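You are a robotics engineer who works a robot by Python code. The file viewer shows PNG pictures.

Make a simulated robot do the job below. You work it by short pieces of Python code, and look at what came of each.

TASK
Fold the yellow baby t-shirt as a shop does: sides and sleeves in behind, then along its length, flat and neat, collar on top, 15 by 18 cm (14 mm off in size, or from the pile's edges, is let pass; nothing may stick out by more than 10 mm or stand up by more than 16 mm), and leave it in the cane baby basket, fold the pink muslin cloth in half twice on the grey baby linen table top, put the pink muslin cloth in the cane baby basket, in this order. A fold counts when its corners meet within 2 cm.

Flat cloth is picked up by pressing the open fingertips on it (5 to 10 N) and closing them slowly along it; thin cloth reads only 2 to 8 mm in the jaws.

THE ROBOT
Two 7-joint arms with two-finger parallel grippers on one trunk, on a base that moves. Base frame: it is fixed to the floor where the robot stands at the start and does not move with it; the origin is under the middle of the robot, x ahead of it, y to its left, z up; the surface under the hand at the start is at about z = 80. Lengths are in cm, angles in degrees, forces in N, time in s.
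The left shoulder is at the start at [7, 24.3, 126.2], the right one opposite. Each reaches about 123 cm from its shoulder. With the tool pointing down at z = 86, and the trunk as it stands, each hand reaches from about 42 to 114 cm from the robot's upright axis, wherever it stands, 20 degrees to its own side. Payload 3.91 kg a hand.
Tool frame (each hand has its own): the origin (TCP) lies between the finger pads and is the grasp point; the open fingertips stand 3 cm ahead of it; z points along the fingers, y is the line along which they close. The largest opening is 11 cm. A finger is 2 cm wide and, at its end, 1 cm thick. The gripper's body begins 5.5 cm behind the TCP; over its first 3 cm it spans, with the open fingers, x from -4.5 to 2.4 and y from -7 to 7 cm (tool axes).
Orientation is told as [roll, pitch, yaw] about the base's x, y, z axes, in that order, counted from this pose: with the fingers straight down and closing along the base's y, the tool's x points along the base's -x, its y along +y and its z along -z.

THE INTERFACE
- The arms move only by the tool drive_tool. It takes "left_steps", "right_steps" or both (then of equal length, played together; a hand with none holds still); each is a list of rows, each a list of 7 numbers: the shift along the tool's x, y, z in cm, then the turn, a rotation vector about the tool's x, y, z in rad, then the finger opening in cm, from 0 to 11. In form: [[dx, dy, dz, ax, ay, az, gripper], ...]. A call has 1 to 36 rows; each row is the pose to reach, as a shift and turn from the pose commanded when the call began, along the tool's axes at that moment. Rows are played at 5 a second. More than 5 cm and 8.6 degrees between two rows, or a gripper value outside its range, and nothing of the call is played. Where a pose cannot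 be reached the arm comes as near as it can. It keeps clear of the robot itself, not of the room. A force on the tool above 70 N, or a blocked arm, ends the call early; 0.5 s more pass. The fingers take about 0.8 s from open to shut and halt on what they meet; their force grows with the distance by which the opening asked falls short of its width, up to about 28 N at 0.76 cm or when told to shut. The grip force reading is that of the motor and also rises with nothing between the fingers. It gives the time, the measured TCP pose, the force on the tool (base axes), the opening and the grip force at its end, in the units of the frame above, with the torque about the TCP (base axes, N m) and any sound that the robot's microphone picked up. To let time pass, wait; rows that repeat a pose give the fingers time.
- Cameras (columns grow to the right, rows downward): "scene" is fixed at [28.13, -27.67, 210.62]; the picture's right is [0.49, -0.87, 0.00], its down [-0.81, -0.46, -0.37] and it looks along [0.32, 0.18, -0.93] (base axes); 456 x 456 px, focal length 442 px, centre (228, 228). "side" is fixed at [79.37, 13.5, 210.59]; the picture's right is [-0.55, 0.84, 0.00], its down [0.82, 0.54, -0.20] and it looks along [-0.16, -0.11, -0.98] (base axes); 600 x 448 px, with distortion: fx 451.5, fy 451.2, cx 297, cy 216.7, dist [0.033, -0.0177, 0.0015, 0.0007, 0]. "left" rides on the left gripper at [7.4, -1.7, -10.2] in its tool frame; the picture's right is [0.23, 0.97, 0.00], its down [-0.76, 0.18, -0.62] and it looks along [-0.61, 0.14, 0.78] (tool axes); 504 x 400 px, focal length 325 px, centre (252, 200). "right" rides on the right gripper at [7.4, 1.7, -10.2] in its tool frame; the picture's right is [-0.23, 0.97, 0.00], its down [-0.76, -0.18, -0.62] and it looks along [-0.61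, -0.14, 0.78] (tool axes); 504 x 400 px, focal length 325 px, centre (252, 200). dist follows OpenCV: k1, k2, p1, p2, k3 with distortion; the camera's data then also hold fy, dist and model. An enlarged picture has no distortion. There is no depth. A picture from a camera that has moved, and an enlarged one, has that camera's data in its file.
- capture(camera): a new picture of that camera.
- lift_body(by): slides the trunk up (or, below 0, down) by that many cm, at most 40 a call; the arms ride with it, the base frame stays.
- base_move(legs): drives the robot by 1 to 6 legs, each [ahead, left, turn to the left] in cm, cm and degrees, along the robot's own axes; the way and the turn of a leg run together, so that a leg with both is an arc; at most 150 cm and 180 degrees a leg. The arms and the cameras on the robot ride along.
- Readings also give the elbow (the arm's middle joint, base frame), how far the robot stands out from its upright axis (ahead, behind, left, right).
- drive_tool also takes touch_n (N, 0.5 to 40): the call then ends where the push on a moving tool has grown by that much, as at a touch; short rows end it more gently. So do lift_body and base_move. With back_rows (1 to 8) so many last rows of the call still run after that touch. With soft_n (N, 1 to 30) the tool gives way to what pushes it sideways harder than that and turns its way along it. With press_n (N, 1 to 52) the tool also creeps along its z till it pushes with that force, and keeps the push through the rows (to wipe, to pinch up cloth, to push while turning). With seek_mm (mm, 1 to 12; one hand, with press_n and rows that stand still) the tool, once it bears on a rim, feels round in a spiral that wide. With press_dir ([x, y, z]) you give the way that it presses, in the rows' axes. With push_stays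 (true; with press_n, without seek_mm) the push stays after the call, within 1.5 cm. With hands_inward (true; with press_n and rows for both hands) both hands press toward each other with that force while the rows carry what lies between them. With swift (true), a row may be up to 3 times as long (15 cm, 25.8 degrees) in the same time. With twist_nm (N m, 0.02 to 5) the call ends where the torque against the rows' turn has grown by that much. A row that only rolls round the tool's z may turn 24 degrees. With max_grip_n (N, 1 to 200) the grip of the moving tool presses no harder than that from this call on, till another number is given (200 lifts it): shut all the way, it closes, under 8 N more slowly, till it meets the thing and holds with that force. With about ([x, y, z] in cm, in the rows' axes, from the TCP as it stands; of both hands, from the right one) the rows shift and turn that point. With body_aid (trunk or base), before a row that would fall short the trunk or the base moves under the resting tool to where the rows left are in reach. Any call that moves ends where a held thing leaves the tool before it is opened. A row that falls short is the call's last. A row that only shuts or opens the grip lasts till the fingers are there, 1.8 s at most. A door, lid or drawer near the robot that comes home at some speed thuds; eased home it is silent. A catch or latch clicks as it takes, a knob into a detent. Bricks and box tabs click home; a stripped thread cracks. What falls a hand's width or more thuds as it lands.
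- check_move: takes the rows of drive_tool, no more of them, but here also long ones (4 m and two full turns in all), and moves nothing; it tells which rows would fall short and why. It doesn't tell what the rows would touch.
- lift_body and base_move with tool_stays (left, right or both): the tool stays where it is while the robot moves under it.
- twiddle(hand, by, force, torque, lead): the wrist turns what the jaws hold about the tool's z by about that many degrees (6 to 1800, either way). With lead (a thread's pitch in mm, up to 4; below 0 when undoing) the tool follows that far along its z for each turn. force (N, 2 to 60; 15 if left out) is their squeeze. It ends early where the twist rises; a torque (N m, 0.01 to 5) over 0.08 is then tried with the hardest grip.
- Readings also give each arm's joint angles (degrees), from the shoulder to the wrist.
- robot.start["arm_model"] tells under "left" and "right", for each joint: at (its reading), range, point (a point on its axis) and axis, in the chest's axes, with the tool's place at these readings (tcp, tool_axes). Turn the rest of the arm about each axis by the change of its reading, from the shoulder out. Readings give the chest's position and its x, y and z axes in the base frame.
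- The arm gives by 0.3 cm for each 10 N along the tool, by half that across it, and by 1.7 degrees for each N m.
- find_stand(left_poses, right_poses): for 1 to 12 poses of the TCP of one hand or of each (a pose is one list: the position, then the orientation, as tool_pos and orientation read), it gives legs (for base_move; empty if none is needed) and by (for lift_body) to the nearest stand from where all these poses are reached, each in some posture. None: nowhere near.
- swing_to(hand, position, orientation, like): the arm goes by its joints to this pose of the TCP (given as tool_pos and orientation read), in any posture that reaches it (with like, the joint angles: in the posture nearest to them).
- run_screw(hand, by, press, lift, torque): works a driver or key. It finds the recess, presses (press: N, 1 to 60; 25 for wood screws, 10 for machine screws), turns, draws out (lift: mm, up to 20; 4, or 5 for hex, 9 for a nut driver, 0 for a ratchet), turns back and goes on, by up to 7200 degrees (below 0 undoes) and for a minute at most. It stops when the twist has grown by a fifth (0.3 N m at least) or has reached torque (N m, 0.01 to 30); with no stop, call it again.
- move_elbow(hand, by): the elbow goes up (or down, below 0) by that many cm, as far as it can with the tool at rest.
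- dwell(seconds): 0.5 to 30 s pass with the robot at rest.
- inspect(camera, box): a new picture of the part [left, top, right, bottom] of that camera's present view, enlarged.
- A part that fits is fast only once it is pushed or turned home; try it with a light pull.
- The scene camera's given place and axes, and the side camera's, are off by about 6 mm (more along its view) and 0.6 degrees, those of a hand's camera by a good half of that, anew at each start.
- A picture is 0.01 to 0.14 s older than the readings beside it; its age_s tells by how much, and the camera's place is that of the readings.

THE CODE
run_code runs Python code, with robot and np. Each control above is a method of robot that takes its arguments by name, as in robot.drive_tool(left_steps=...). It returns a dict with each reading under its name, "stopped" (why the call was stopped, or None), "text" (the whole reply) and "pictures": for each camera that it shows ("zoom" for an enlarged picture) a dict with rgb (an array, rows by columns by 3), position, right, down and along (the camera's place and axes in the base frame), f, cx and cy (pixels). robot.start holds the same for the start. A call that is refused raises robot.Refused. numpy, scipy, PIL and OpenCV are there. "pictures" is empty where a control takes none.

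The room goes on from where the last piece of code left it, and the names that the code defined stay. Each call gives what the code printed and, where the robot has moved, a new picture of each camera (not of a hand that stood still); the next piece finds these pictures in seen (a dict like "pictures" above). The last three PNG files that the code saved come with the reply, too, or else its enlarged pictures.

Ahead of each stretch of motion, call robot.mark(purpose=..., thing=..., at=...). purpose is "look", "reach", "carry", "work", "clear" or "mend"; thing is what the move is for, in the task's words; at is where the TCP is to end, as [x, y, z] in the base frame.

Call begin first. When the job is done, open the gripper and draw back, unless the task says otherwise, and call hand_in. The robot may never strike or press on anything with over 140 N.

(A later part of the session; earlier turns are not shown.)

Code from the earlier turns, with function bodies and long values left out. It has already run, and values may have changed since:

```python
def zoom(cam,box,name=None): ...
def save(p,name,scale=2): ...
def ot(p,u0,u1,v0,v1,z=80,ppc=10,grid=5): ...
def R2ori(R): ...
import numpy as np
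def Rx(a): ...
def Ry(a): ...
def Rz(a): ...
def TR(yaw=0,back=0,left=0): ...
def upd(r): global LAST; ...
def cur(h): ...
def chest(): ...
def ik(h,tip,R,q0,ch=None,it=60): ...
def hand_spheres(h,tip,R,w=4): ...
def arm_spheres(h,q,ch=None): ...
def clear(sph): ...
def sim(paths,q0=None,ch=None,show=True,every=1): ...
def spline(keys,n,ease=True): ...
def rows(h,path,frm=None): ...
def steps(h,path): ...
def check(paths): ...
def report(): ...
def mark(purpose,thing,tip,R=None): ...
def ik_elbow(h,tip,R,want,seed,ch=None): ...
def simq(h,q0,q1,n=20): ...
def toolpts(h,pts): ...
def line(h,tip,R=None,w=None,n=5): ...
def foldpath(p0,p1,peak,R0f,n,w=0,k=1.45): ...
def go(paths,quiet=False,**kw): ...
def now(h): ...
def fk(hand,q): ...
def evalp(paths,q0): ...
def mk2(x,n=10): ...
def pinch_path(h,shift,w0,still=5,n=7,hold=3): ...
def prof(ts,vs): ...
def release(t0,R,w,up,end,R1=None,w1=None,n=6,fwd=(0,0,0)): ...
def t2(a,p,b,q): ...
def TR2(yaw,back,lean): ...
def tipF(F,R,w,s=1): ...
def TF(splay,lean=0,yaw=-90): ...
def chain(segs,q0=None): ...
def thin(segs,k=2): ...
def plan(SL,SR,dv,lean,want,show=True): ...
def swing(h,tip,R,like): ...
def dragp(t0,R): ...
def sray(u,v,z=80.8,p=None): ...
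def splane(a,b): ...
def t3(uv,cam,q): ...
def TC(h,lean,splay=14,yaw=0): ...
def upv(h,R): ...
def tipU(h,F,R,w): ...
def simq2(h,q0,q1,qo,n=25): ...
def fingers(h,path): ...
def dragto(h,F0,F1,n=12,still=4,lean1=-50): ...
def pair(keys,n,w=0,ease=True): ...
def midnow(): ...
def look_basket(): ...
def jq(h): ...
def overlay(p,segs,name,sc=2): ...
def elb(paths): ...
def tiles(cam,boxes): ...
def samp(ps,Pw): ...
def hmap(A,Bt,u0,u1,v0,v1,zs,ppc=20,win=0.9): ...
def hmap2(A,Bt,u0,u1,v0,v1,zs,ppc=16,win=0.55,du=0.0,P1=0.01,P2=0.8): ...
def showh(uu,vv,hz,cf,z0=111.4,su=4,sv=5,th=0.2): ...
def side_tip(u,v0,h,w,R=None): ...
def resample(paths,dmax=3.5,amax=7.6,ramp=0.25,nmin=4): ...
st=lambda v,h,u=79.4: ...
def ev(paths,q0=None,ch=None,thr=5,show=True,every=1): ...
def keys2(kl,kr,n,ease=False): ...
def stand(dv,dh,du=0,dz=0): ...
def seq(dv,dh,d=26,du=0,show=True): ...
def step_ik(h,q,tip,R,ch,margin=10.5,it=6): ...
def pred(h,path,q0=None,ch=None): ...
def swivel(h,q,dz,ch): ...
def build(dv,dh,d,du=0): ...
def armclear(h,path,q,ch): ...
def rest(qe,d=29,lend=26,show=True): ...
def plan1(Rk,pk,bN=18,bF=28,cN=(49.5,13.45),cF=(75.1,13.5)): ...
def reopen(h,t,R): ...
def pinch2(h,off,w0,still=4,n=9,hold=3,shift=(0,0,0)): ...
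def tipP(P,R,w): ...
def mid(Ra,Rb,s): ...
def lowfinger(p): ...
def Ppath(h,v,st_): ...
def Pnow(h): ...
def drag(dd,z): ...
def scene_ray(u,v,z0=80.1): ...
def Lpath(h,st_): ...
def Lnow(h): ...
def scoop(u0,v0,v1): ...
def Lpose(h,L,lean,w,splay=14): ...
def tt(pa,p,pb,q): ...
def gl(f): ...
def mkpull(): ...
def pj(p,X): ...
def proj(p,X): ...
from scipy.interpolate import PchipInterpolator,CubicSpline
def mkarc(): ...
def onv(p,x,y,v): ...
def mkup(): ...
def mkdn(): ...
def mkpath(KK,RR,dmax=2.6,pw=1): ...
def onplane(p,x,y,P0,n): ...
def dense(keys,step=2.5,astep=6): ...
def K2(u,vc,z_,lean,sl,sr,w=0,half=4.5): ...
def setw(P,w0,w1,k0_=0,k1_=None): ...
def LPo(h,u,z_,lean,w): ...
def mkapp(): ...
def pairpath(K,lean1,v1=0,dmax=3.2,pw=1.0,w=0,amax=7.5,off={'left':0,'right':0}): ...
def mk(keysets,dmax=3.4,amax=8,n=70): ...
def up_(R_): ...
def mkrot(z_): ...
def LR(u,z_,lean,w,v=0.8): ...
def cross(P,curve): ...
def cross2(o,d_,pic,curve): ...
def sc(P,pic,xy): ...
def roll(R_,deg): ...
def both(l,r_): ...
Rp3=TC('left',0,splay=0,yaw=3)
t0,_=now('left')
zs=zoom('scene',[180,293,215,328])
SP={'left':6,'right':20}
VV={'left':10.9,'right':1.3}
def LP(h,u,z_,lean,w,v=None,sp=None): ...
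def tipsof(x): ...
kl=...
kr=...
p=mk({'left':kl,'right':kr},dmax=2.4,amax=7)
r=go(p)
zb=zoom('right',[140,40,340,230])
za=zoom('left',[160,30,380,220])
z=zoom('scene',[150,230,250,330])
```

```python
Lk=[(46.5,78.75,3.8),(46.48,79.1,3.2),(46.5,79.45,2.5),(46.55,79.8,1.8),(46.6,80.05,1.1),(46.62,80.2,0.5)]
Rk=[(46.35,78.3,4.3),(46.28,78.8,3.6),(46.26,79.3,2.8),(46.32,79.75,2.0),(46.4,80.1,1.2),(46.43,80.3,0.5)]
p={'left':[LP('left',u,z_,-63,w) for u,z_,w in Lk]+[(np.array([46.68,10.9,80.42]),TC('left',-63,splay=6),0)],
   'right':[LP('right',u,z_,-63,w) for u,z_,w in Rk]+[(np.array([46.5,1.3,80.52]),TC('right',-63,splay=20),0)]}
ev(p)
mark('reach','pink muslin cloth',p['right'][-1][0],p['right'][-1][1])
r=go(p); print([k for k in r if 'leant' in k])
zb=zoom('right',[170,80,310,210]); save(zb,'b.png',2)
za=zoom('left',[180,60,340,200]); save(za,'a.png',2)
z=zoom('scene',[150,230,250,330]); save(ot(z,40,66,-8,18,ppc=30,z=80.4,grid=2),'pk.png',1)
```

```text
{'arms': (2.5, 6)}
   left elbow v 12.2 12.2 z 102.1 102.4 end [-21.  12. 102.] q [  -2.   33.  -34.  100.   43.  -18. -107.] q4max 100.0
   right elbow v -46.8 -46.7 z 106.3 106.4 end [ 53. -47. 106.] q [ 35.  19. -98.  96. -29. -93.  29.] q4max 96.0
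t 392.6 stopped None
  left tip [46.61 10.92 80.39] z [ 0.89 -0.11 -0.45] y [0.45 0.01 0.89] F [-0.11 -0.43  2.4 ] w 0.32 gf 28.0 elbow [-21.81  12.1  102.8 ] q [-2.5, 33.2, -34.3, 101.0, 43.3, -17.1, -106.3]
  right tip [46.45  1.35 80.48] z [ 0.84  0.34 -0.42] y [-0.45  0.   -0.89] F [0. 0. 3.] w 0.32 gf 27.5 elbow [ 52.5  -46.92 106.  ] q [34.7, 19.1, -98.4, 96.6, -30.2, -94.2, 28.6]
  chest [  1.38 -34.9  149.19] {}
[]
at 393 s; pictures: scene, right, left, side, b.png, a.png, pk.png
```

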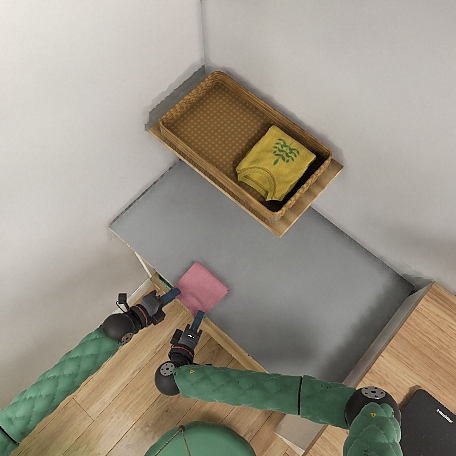

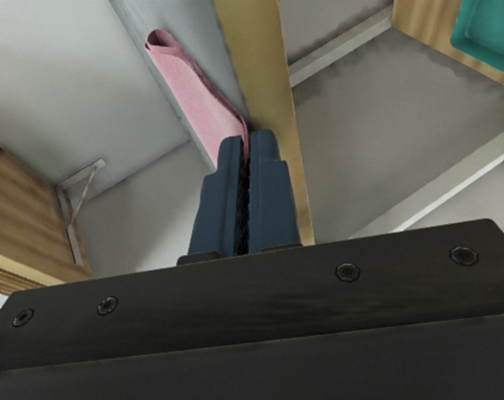

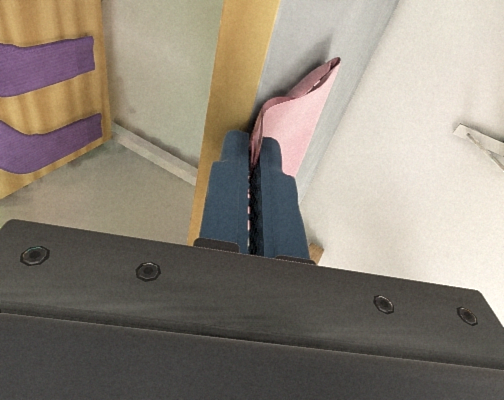

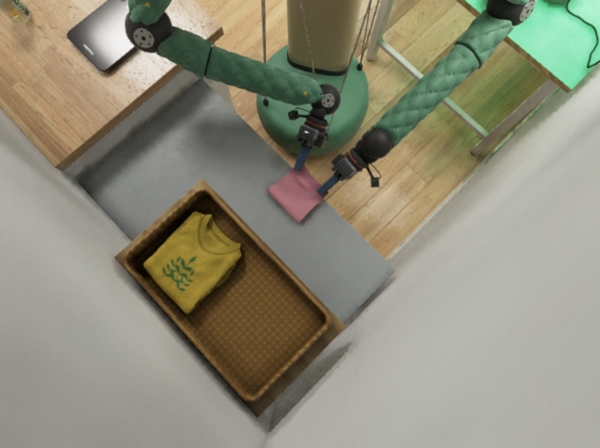

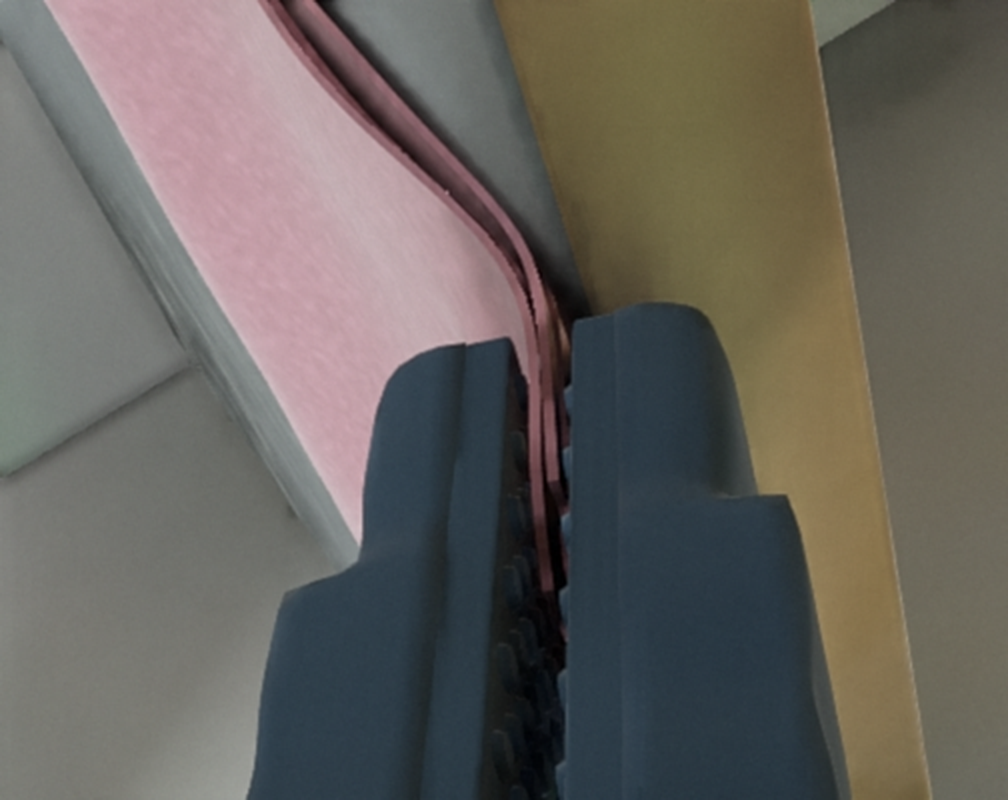

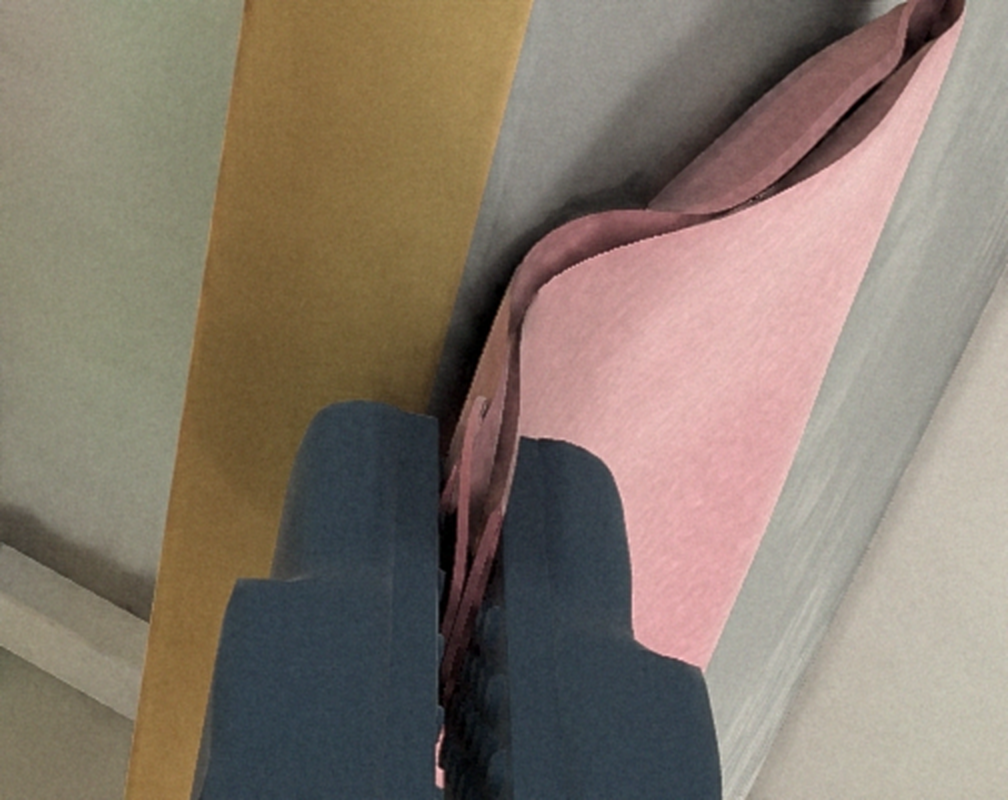

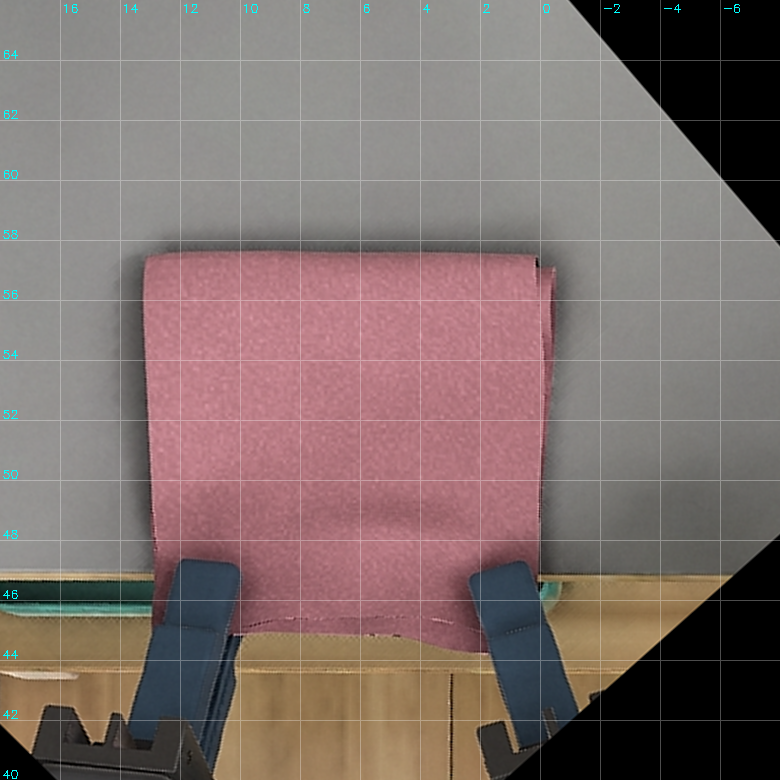

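```python
zb2=zoom('right',[228,140,268,200]); save(zb2,'b.png',2)
for nm,(x,y) in (('L4',(547,592)),('L2',(556,483)),('L1',(563,500))):
    print(nm,[onv(zb,x/2,y/2,v_).round(2).tolist() for v_ in (-0.1,0.1,0.3)])
print('L3?',[onv(zb,565/2,635/2,v_).round(2).tolist() for v_ in (0.7,0.9)])
zd=zoom('side',[285,152,335,200]); save(ot(zd,42,50,-2,15,ppc=60,z=81,grid=1),'d.png',1)
zs=zoom('scene',[180,293,215,328]); save(ot(zs,42,50,-2,9,ppc=80,z=81,grid=1),'s.png',1)
```

```text
L4 [[44.36, -0.1, 81.62], [44.51, 0.1, 81.59], [44.66, 0.3, 81.55]]
L2 [[45.07, -0.1, 81.13], [45.23, 0.1, 81.08], [45.4, 0.3, 81.04]]
L1 [[44.92, -0.1, 81.16], [45.08, 0.1, 81.12], [45.24, 0.3, 81.08]]
L3? [[44.57, 0.7, 81.57], [44.71, 0.9, 81.54]]
at 393 s; pictures: b.png, d.png, s.png
```

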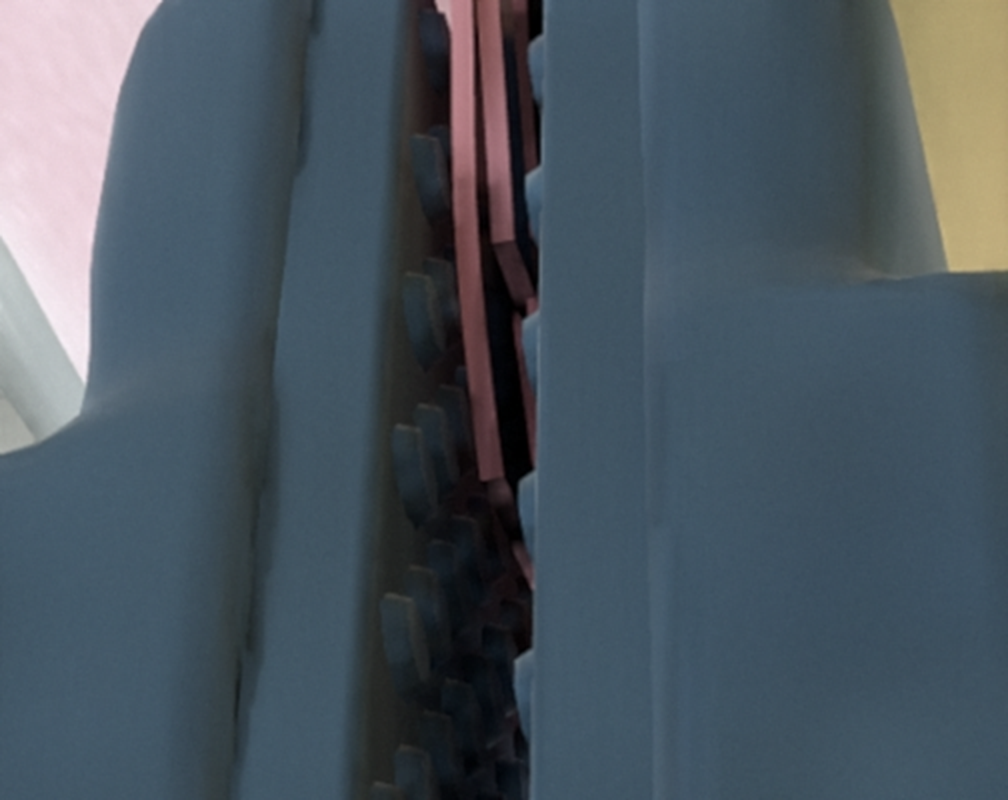

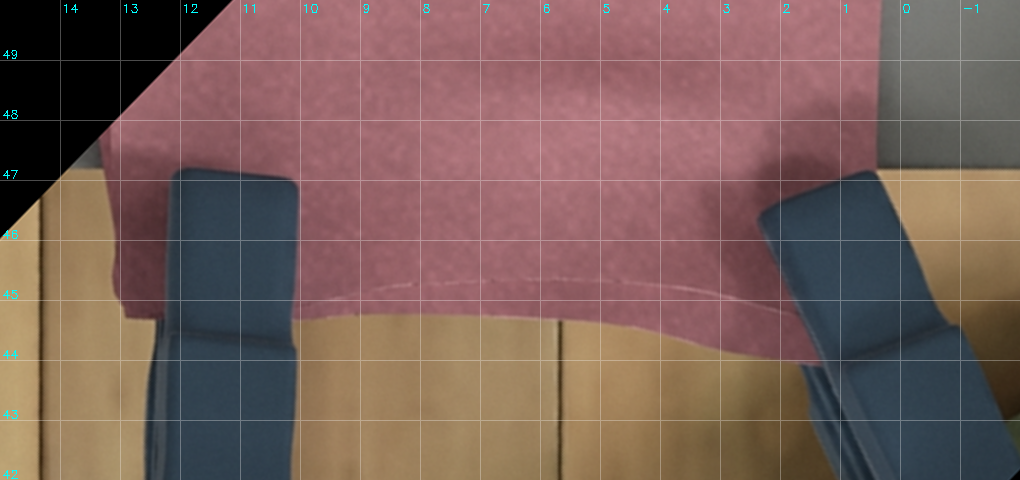

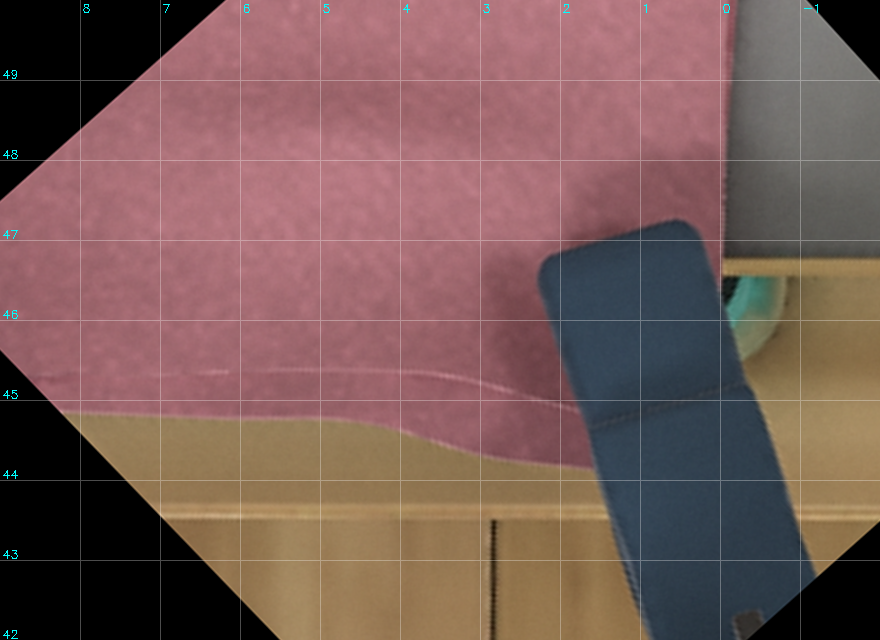

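```python
tl,_=now('left'); tr,_=now('right'); print(tl,tr); HALF=(tl[1]-tr[1])/2; DU=(tl-tr)*[0.5,0,0.5]; vc=(tl[1]+tr[1])/2
def pair(keys,dmax=3.3,amax=7.5,w=0):
    tl,Rl=now('left'); tr,Rr=now('right'); c0=(tl+tr)/2
    l0=-np.degrees(np.arctan2(Rl[2,1],Rl[0,1]))
    KK=np.vstack([np.r_[c0,l0],np.array(keys,float)]); s=np.r_[0,np.cumsum(np.linalg.norm(np.diff(KK[:,:3],axis=0),axis=1))]; s/=s[-1]
    cs=CubicSpline(s,KK[:,:3],bc_type='natural'); cl=PchipInterpolator(s,KK[:,3]); out={}
    for h,sg in (('left',1),('right',-1)):
        out[h]=[(cs(x)+sg*(np.array([0,HALF,0])+DU),TC(h,float(cl(x)),splay=SP[h]),w) for x in np.linspace(0,1,121)[1:]]
    return resample(out,dmax=dmax,amax=amax)
K1=[(47.3,vc,84.3,-53),(50.5,vc,90.5,-36),(53.5,vc+0.3,99,-27),(55.3,8.2,112,-25)]
K2_=[(57,10.7,121,-25),(62,14.7,129,-25),(74,21.2,131,-25),(83.5,24.1,129.3,-22),(87,24.3,125,-22)]
pall=pair(K1+K2_,dmax=3.4); print(len(pall['left'])); qe,w_,O=ev(pall)
p=pair(K1,dmax=3.2); print(len(p['left'])); qe,w_,O=ev(p)
mark('carry','pink muslin cloth',p['right'][-1][0],p['right'][-1][1])
r=go(p); print([k for k in r if 'leant' in k])
zb=zoom('right',[120,0,400,230]); save(zb,'b.png',2)
za=zoom('left',[110,0,390,230]); save(za,'a.png',2)
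```

```text
[46.68 10.9  80.42] [46.5   1.3  80.52]
29
{'l hand wallL': (1.8, 28), 'arms': (2.5, 28)}
   left elbow v 11.3 28.2 z 101.4 131.1 end [ 32.  22. 131.] q [ 67.   8. -38.  54.  49. -89. -98.] q4max 115.0
   right elbow v -52.7 -35.4 z 106.5 133.3 end [ 69. -35. 132.] q [ 68.  19. -59.  76.  46. -82. -14.] q4max 122.0
15
{'arms': (2.5, 14)}
   left elbow v 11.3 21.1 z 101.4 106.9 end [  3.  21. 107.] q [ 29.  25. -30. 115.  43. -97. -80.] q4max 115.0
   right elbow v -52.8 -47.2 z 106.5 119.5 end [ 65. -49. 120.] q [ 51.  29. -70. 122.  29. -96.  16.] q4max 122.0
t 396.1 stopped None
  left tip [ 55.28  13.08 111.91] z [ 0.42 -0.11 -0.9 ] y [0.9  0.   0.43] F [ 0.94 -0.1  -0.1 ] w 0.32 gf 28.1 elbow [  2.48  20.41 106.6 ] q [27.4, 24.9, -29.2, 117.1, 42.9, -97.9, -80.1]
  right tip [ 55.11   3.45 111.97] z [ 0.4   0.34 -0.85] y [-0.91  0.   -0.42] F [-0.9 -0.1  0.3] w 0.32 gf 28.3 elbow [ 65.27 -49.13 119.1 ] q [50.6, 29.0, -70.3, 123.1, 28.3, -96.9, 16.8]
  chest [  1.87 -34.79 149.19] {}
[]
at 397 s; pictures: scene, right, left, side, b.png, a.png
```

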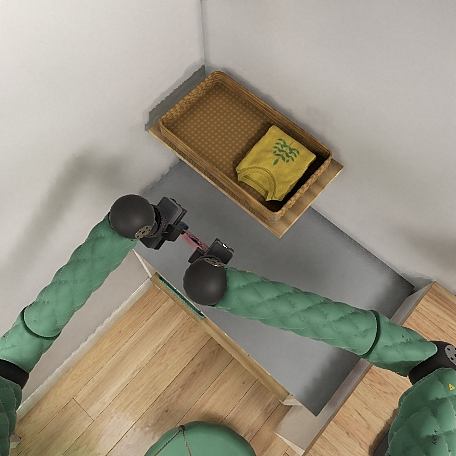

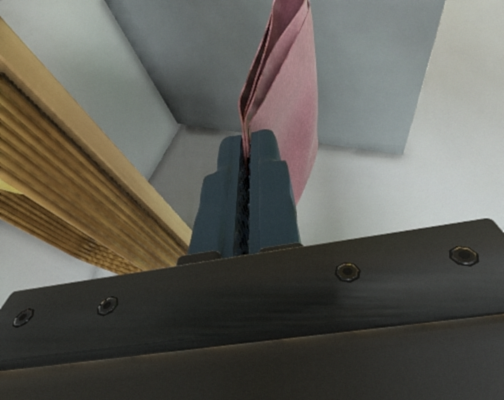

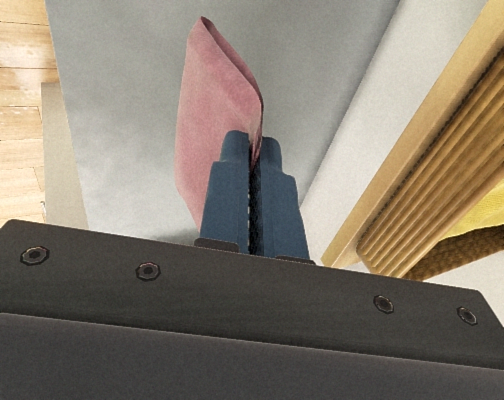

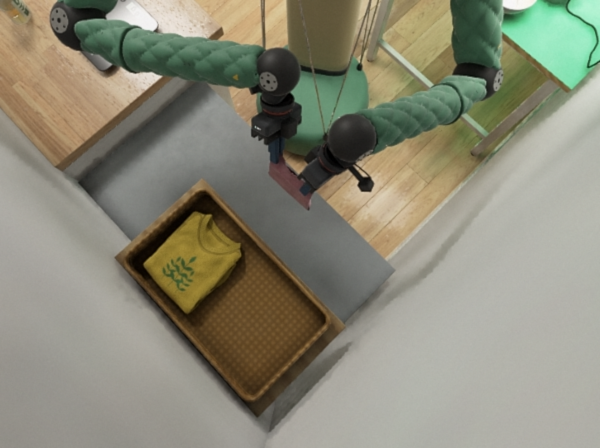

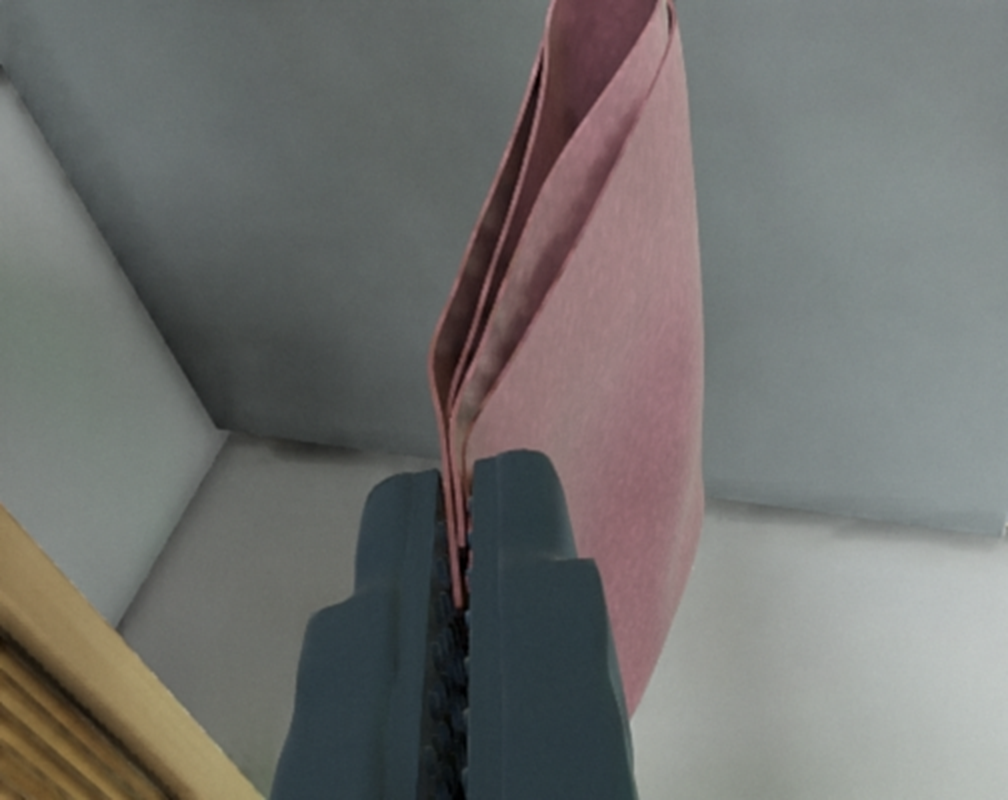

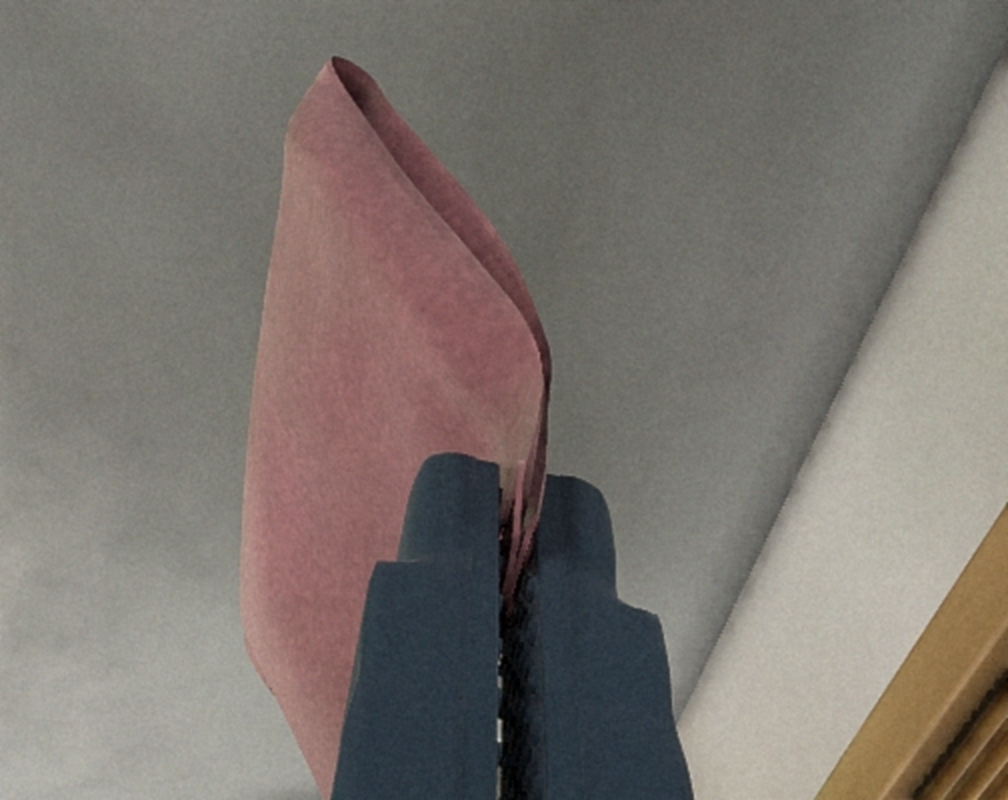

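```python
print('bottom',onv(za,335/2,58/2,15.2).round(2),onv(za,335/2,58/2,15.6).round(2))
p=pair(K2_,dmax=3.2); print(len(p['left'])); qe,w_,O=ev(p)
print([np.round(x[1]).astype(int).tolist() for x in O['left'][::2]])
assert max(x[1][1] for x in O['left'])<31
mark('carry','pink muslin cloth',p['right'][-1][0],p['right'][-1][1])
r=go(p); print([k for k in r if 'leant' in k])
zb=robot.capture(camera='right')['pictures']['right']; za=robot.capture(camera='left')['pictures']['left']; save(za,'a.png',2); save(zb,'b.png',2)
```

```text
bottom [ 55.94  15.2  101.29] [ 55.49  15.6  102.56]
18
{'l hand wallL': (1.8, 17), 'arms': (2.5, 17)}
   left elbow v 21.1 28.4 z 106.9 130.7 end [ 32.  22. 131.] q [ 67.   9. -38.  55.  49. -89. -98.] q4max 116.0
   right elbow v -48.4 -35.4 z 119.6 132.9 end [ 69. -35. 132.] q [ 68.  19. -59.  76.  46. -83. -13.] q4max 122.0
[[4, 21, 107], [7, 23, 109], [10, 26, 113], [13, 28, 118], [17, 28, 121], [21, 28, 123], [25, 27, 126], [29, 25, 130], [32, 23, 131]]
t 401.2 stopped None
  left tip [ 87.11  29.19 124.77] z [ 0.38 -0.1  -0.92] y [ 0.93 -0.    0.38] F [1.1  0.14 0.2 ] w 0.32 gf 28.0 elbow [ 30.17  23.43 131.  ] q [67.0, 11.2, -40.9, 59.0, 52.6, -88.7, -95.4]
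  right tip [ 86.88  19.61 124.91] z [ 0.35  0.34 -0.87] y [-0.93 -0.   -0.38] F [-0.82  0.02  0.  ] w 0.32 gf 28.1 elbow [ 69.13 -36.4  131.5 ] q [67.9, 19.2, -58.3, 79.0, 44.6, -84.1, -12.2]
  chest [  2.47 -34.51 149.25] {}
[]
at 401 s; pictures: scene, right, left, side, a.png, b.png
```

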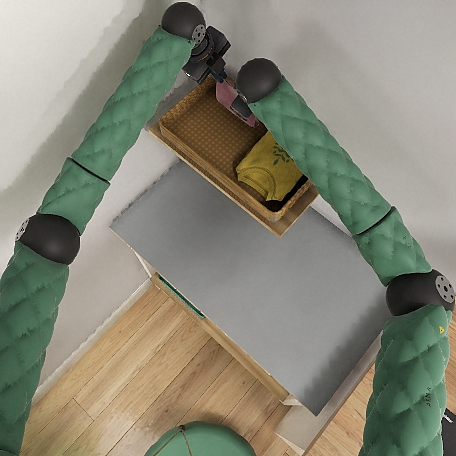

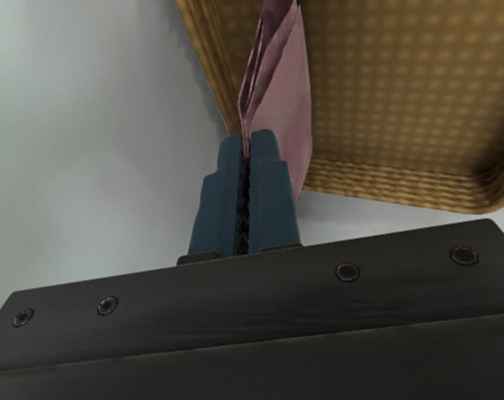

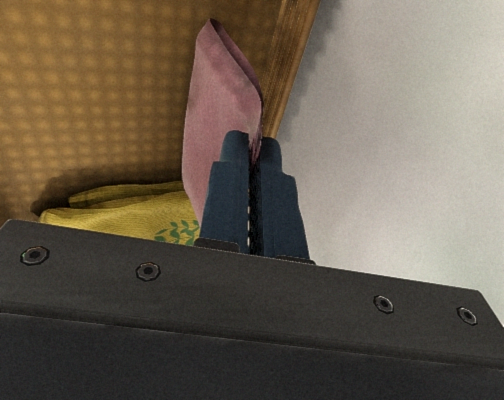

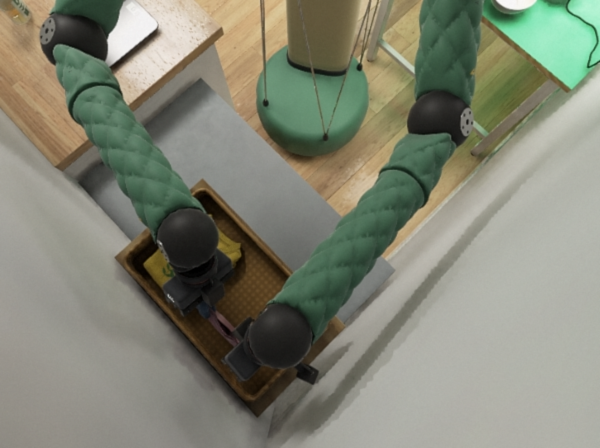

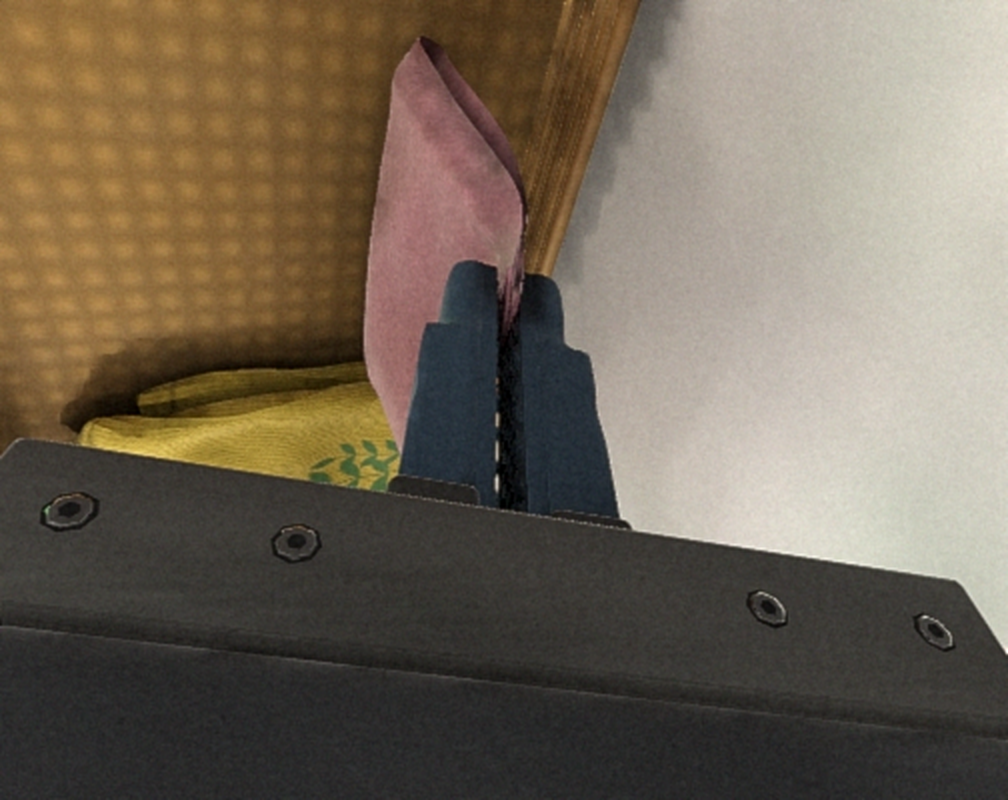

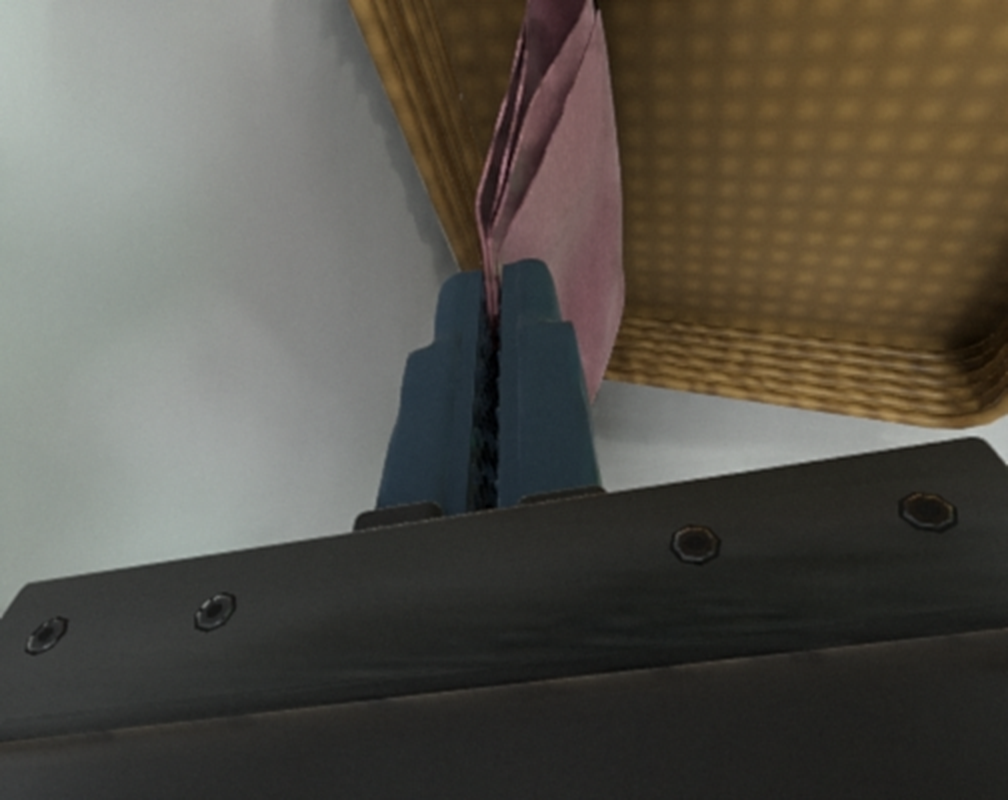

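```python
K3=[(86.2,24.3,122.9,-23),(84.2,24.3,121.3,-27),(81.7,24.3,119.1,-34),(79.5,24.3,116.8,-40),(77.9,24.3,114.5,-46)]
p=pair(K3,dmax=1.8,amax=5); print(len(p['left'])); qe,w_,O=ev(p)
for h in p:
    t_,R_,_=p[h][-1]
    # exact corners of body box and lower finger against the front rim
    pts=[]
    for x in np.linspace(-4.5,2.4,4):
        for y in np.linspace(-7,7,29):
            for z_ in (-8.5,-11.5): pts.append(t_+R_@[x,y,z_])
    for w in (0.3,2.2):
        f=[t_+R_@[x,sg*(w/2+th),-d] for x in(-1.1,1.1) for sg in(-1,1) for d,th in ((0,1),(1.9,1.1),(2,1.7),(4,1.8),(6,2.3),(8.5,2.6))]
        for nm,PP in (('body',np.array(pts)),('finger',np.array(f))):
            d=np.linalg.norm(np.maximum(0,np.maximum([70.2,110]-PP[:,[0,2]],PP[:,[0,2]]-[71.9,115.7])),axis=1).min(); print(h,w,nm,'rim',d.round(2),'zmin',PP[:,2].min().round(2))
rel=dense([K2(77.9,24.3,114.5,-46,6,20,w=0,half=HALF),K2(77.9,24.3,114.7,-46,6,20,w=2,half=HALF),K2(75.6,24.3,117.2,-46,6,20,w=2,half=HALF),K2(70,23.3,124,-40,6,20,w=2,half=HALF),K2(58,17,126,-35,6,20,w=3,half=HALF)],step=1.2)
ev(rel,qe);
```

```text
12
{'l hand rimF': (2.2, 11), 'l hand rimL': (4.7, 11), 'l hand wallL': (1.8, 11), 'r hand rimF': (1.6, 11), 'arms': (2.5, 11)}
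   left elbow v 23.7 26.2 z 115.0 130.5 end [ 15.  26. 115.] q [ 45.  22. -34.  83.  51. -65. -97.] q4max 83.0
   right elbow v -37.7 -35.6 z 124.5 130.8 end [ 67. -38. 125.] q [ 61.  20. -71.  91.  15. -81.   1.] q4max 91.0
left 0.3 body rim 1.73 zmin 115.11
left 0.3 finger rim 1.07 zmin 113.54
left 2.2 body rim 1.73 zmin 115.11
left 2.2 finger rim 0.37 zmin 112.86
right 0.3 body rim 0.89 zmin 114.49
right 0.3 finger rim 0.85 zmin 113.46
right 2.2 body rim 0.89 zmin 114.49
right 2.2 finger rim 0.06 zmin 112.78
{'l arm wallL': (3.5, 23), 'l hand rimF': (2.4, 0), 'l hand rimL': (4.9, 0), 'l hand wallL': (1.8, 3), 'r hand rimF': (1.6, 0), 'arms': (2.5, 23)}
   left elbow v 25.7 31.6 z 115.0 117.9 end [  4.  32. 117.] q [ 41.  35. -31. 115.  57. -89. -78.] q4max 115.0
   right elbow v -37.7 -36.0 z 124.6 127.9 end [ 69. -37. 128.] q [  65.   20.  -70.  116.   31. -105.   14.] q4max 116.0
at 401 s; pictures: none, as the robot has not moved
```

```python
K3=[(86.4,24.3,122.9,-23),(84.5,24.3,121.3,-26),(82.1,24.3,119.0,-32),(80.0,24.3,116.7,-37),(78.3,24.3,114.4,-41)]
p=pair(K3,dmax=1.8,amax=5); print(len(p['left'])); qe,w_,O=ev(p)
def rimclear(t_,R_,w):
    pts=[t_+R_@[x,y,z_] for x in np.linspace(-4.5,2.4,4) for y in np.linspace(-7,7,29) for z_ in (-8.5,-11.5)]
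    ds=np.linspace(0,8.5,18); th=np.interp(ds,[0,1.9,2,4,6,8.5],[1,1.1,1.7,1.8,2.3,2.6])
    f=[t_+R_@[x,sg*(w/2+k),-d] for x in(-1.1,1.1) for sg in(-1,1) for d,k in zip(ds,th)]
    return [np.linalg.norm(np.maximum(0,np.maximum([70.2,110]-np.array(PP)[:,[0,2]],np.array(PP)[:,[0,2]]-[71.9,115.7])),axis=1).min().round(2) for PP in (pts,f)]
cl=[rimclear(p[h][-1][0],p[h][-1][1],w) for h in p for w in (0.3,2.0)]; print(cl)
print('min on path',min(min(rimclear(*x)) for h in p for x in p[h]))
assert min(min(rimclear(*x)) for h in p for x in p[h])>0.8
mark('carry','pink muslin cloth',p['right'][-1][0],p['right'][-1][1])
r=go(p); print([k for k in r if 'leant' in k])
zb=zoom('right',[100,10,340,200]); save(zb,'b.png',2)
za=zoom('left',[160,10,400,200]); save(za,'a.png',2)
z=zoom('scene',[150,60,290,200]); save(ot(z,68,96,10,38,ppc=30,z=112,grid=2),'c.png',1)
```

```text
12
{'l hand rimF': (2.3, 11), 'l hand wallL': (1.8, 11), 'r hand rimF': (1.6, 11), 'arms': (2.5, 11)}
   left elbow v 23.7 26.1 z 116.4 130.6 end [ 16.  26. 116.] q [ 47.  21. -36.  81.  51. -70. -96.] q4max 81.0
   right elbow v -37.7 -35.5 z 124.5 130.8 end [ 67. -38. 125.] q [ 61.  20. -69.  90.  20. -81.  -0.] q4max 90.0
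[[np.float64(1.82), np.float64(1.66)], [np.float64(1.82), np.float64(0.84)], [np.float64(0.99), np.float64(1.5)], [np.float64(0.99), np.float64(0.67)]]
min on path 0.99
t 404.8 stopped None
  left tip [ 78.31  29.18 114.18] z [ 0.65 -0.11 -0.75] y [0.76 0.   0.65] F [ 0.31 -0.03  0.5 ] w 0.32 gf 27.7 elbow [ 15.38  25.5  116.8 ] q [47.0, 21.9, -35.7, 81.9, 50.9, -69.8, -95.3]
  right tip [ 78.15  19.59 114.32] z [ 0.62  0.34 -0.71] y [-0.75  0.   -0.66] F [-0.85  0.12  0.1 ] w 0.32 gf 28.1 elbow [ 66.91 -38.43 125.  ] q [60.7, 20.0, -69.7, 90.7, 20.1, -81.3, 0.3]
  chest [  2.17 -34.5  149.26] {}
[]
at 405 s; pictures: scene, right, left, side, b.png, a.png, c.png
```

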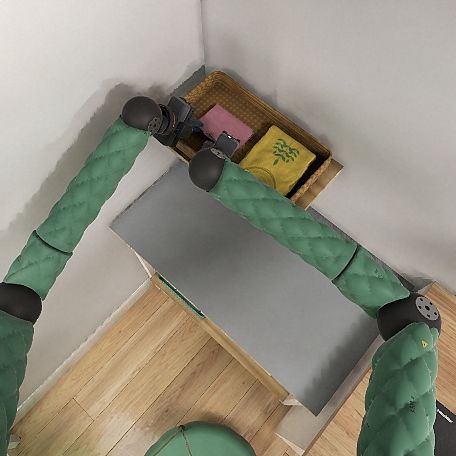

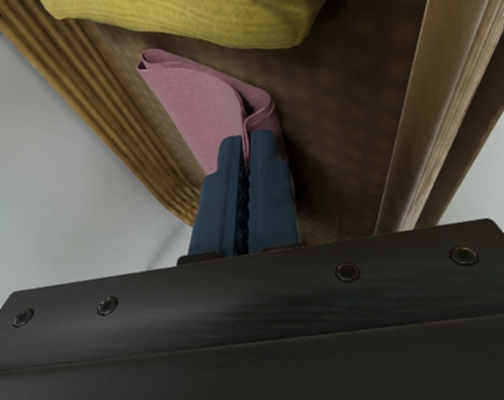

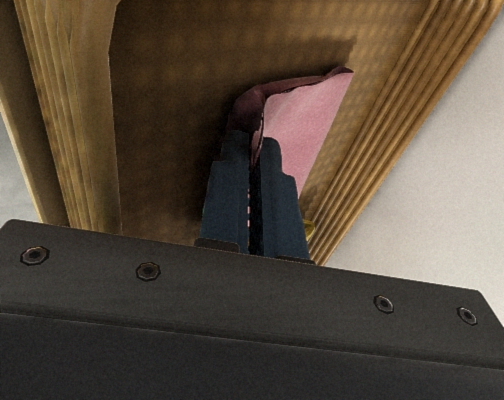

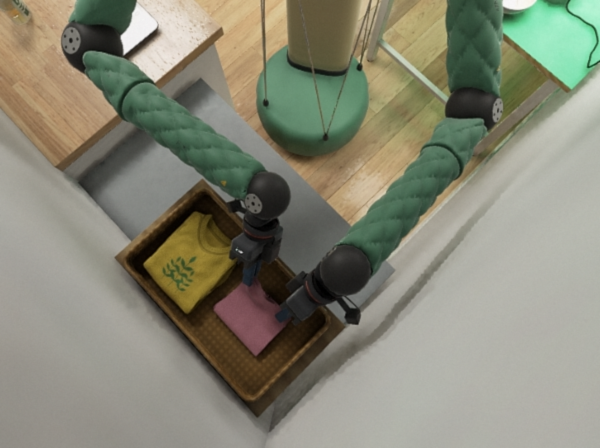

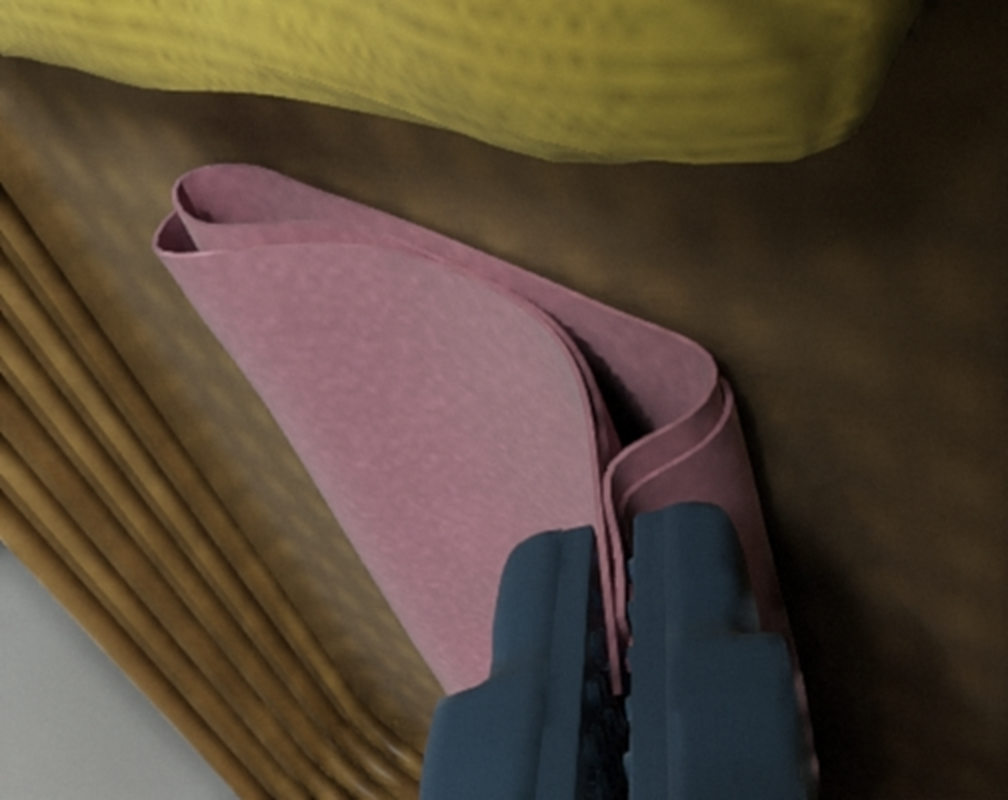

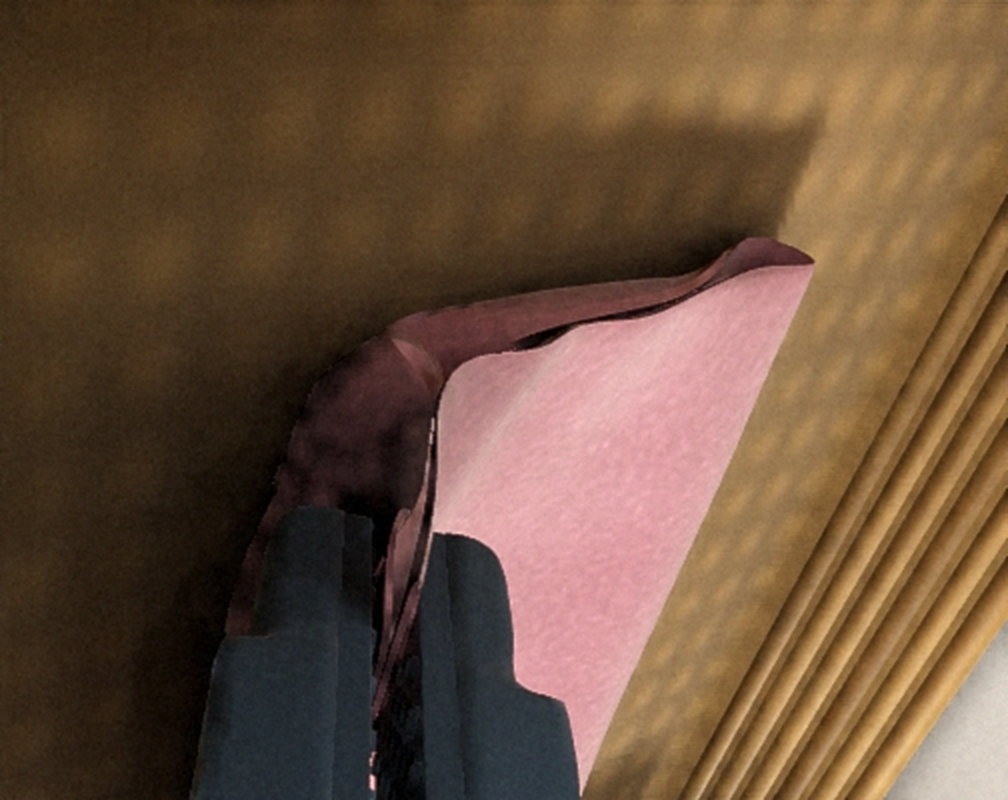

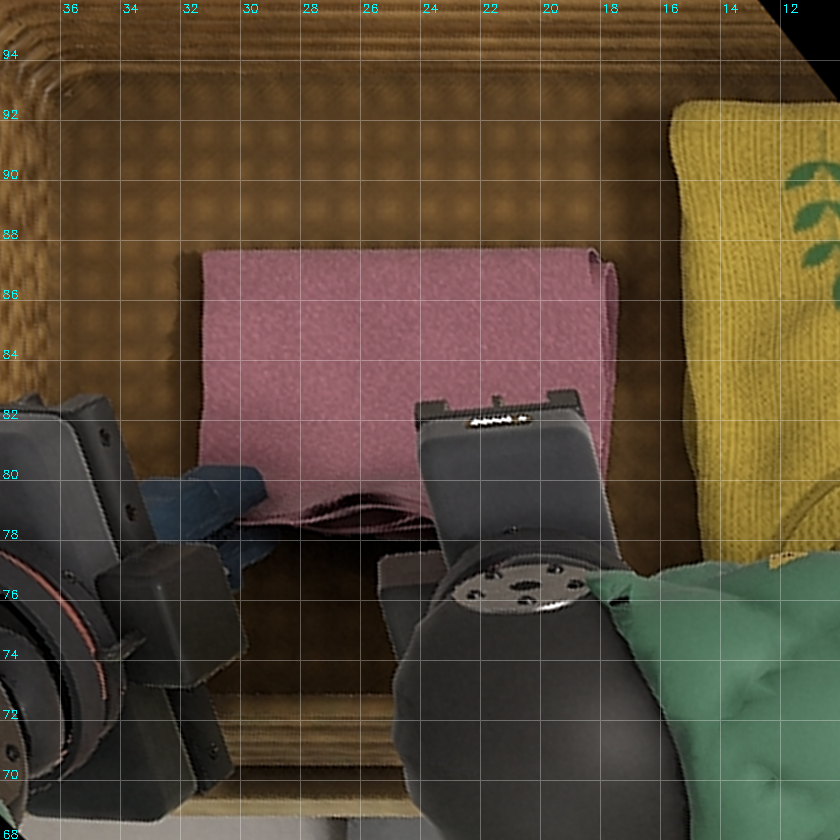

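```python
top=[(158,245),(200,253),(300,245),(400,250),(480,280),(540,312),(575,350),(595,410),(603,470),(608,520)]
bot=[(176,195),(215,165),(260,168),(400,218),(500,260),(600,303),(680,335),(712,355),(715,385),(690,412),(640,440),(612,465),(614,520)]
for nm,L,v0,v1 in (('top',top,18.2,18.2),('bot',bot,17.6,18.2)):
    P=np.array([onv(zb,x/2,y/2,v0+(v1-v0)*i/(len(L)-1)) for i,(x,y) in enumerate(L)]); s=np.r_[0,np.cumsum(np.linalg.norm(np.diff(P,axis=0),axis=1))]
    print(nm,np.c_[P,s].round(2).tolist())
zz=zoom('left',[215,70,315,180]); im=np.clip((zz['rgb']/255.)**0.55*255,0,255).astype(np.uint8); save(im,'a.png',2)
```

```text
top [[86.75, 18.2, 113.22, 0.0], [86.0, 18.2, 113.1, 0.76], [84.69, 18.2, 112.45, 2.23], [83.27, 18.2, 112.02, 3.72], [81.87, 18.2, 112.06, 5.11], [80.79, 18.2, 112.22, 6.2], [80.0, 18.2, 112.56, 7.07], [79.2, 18.2, 113.22, 8.1], [78.58, 18.2, 113.89, 9.01], [78.11, 18.2, 114.42, 9.72]]
bot [[86.32, 17.6, 112.84, 0.0], [86.31, 17.65, 112.13, 0.71], [85.68, 17.7, 111.91, 1.38], [83.1, 17.75, 111.94, 3.95], [81.41, 17.8, 112.03, 5.65], [79.86, 17.85, 112.12, 7.21], [78.74, 17.9, 112.15, 8.32], [78.28, 17.95, 112.23, 8.8], [78.03, 18.0, 112.54, 9.2], [78.09, 18.05, 112.93, 9.6], [78.39, 18.1, 113.44, 10.19], [78.49, 18.15, 113.82, 10.59], [78.05, 18.2, 114.39, 11.31]]
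at 405 s; pictures: a.png
```

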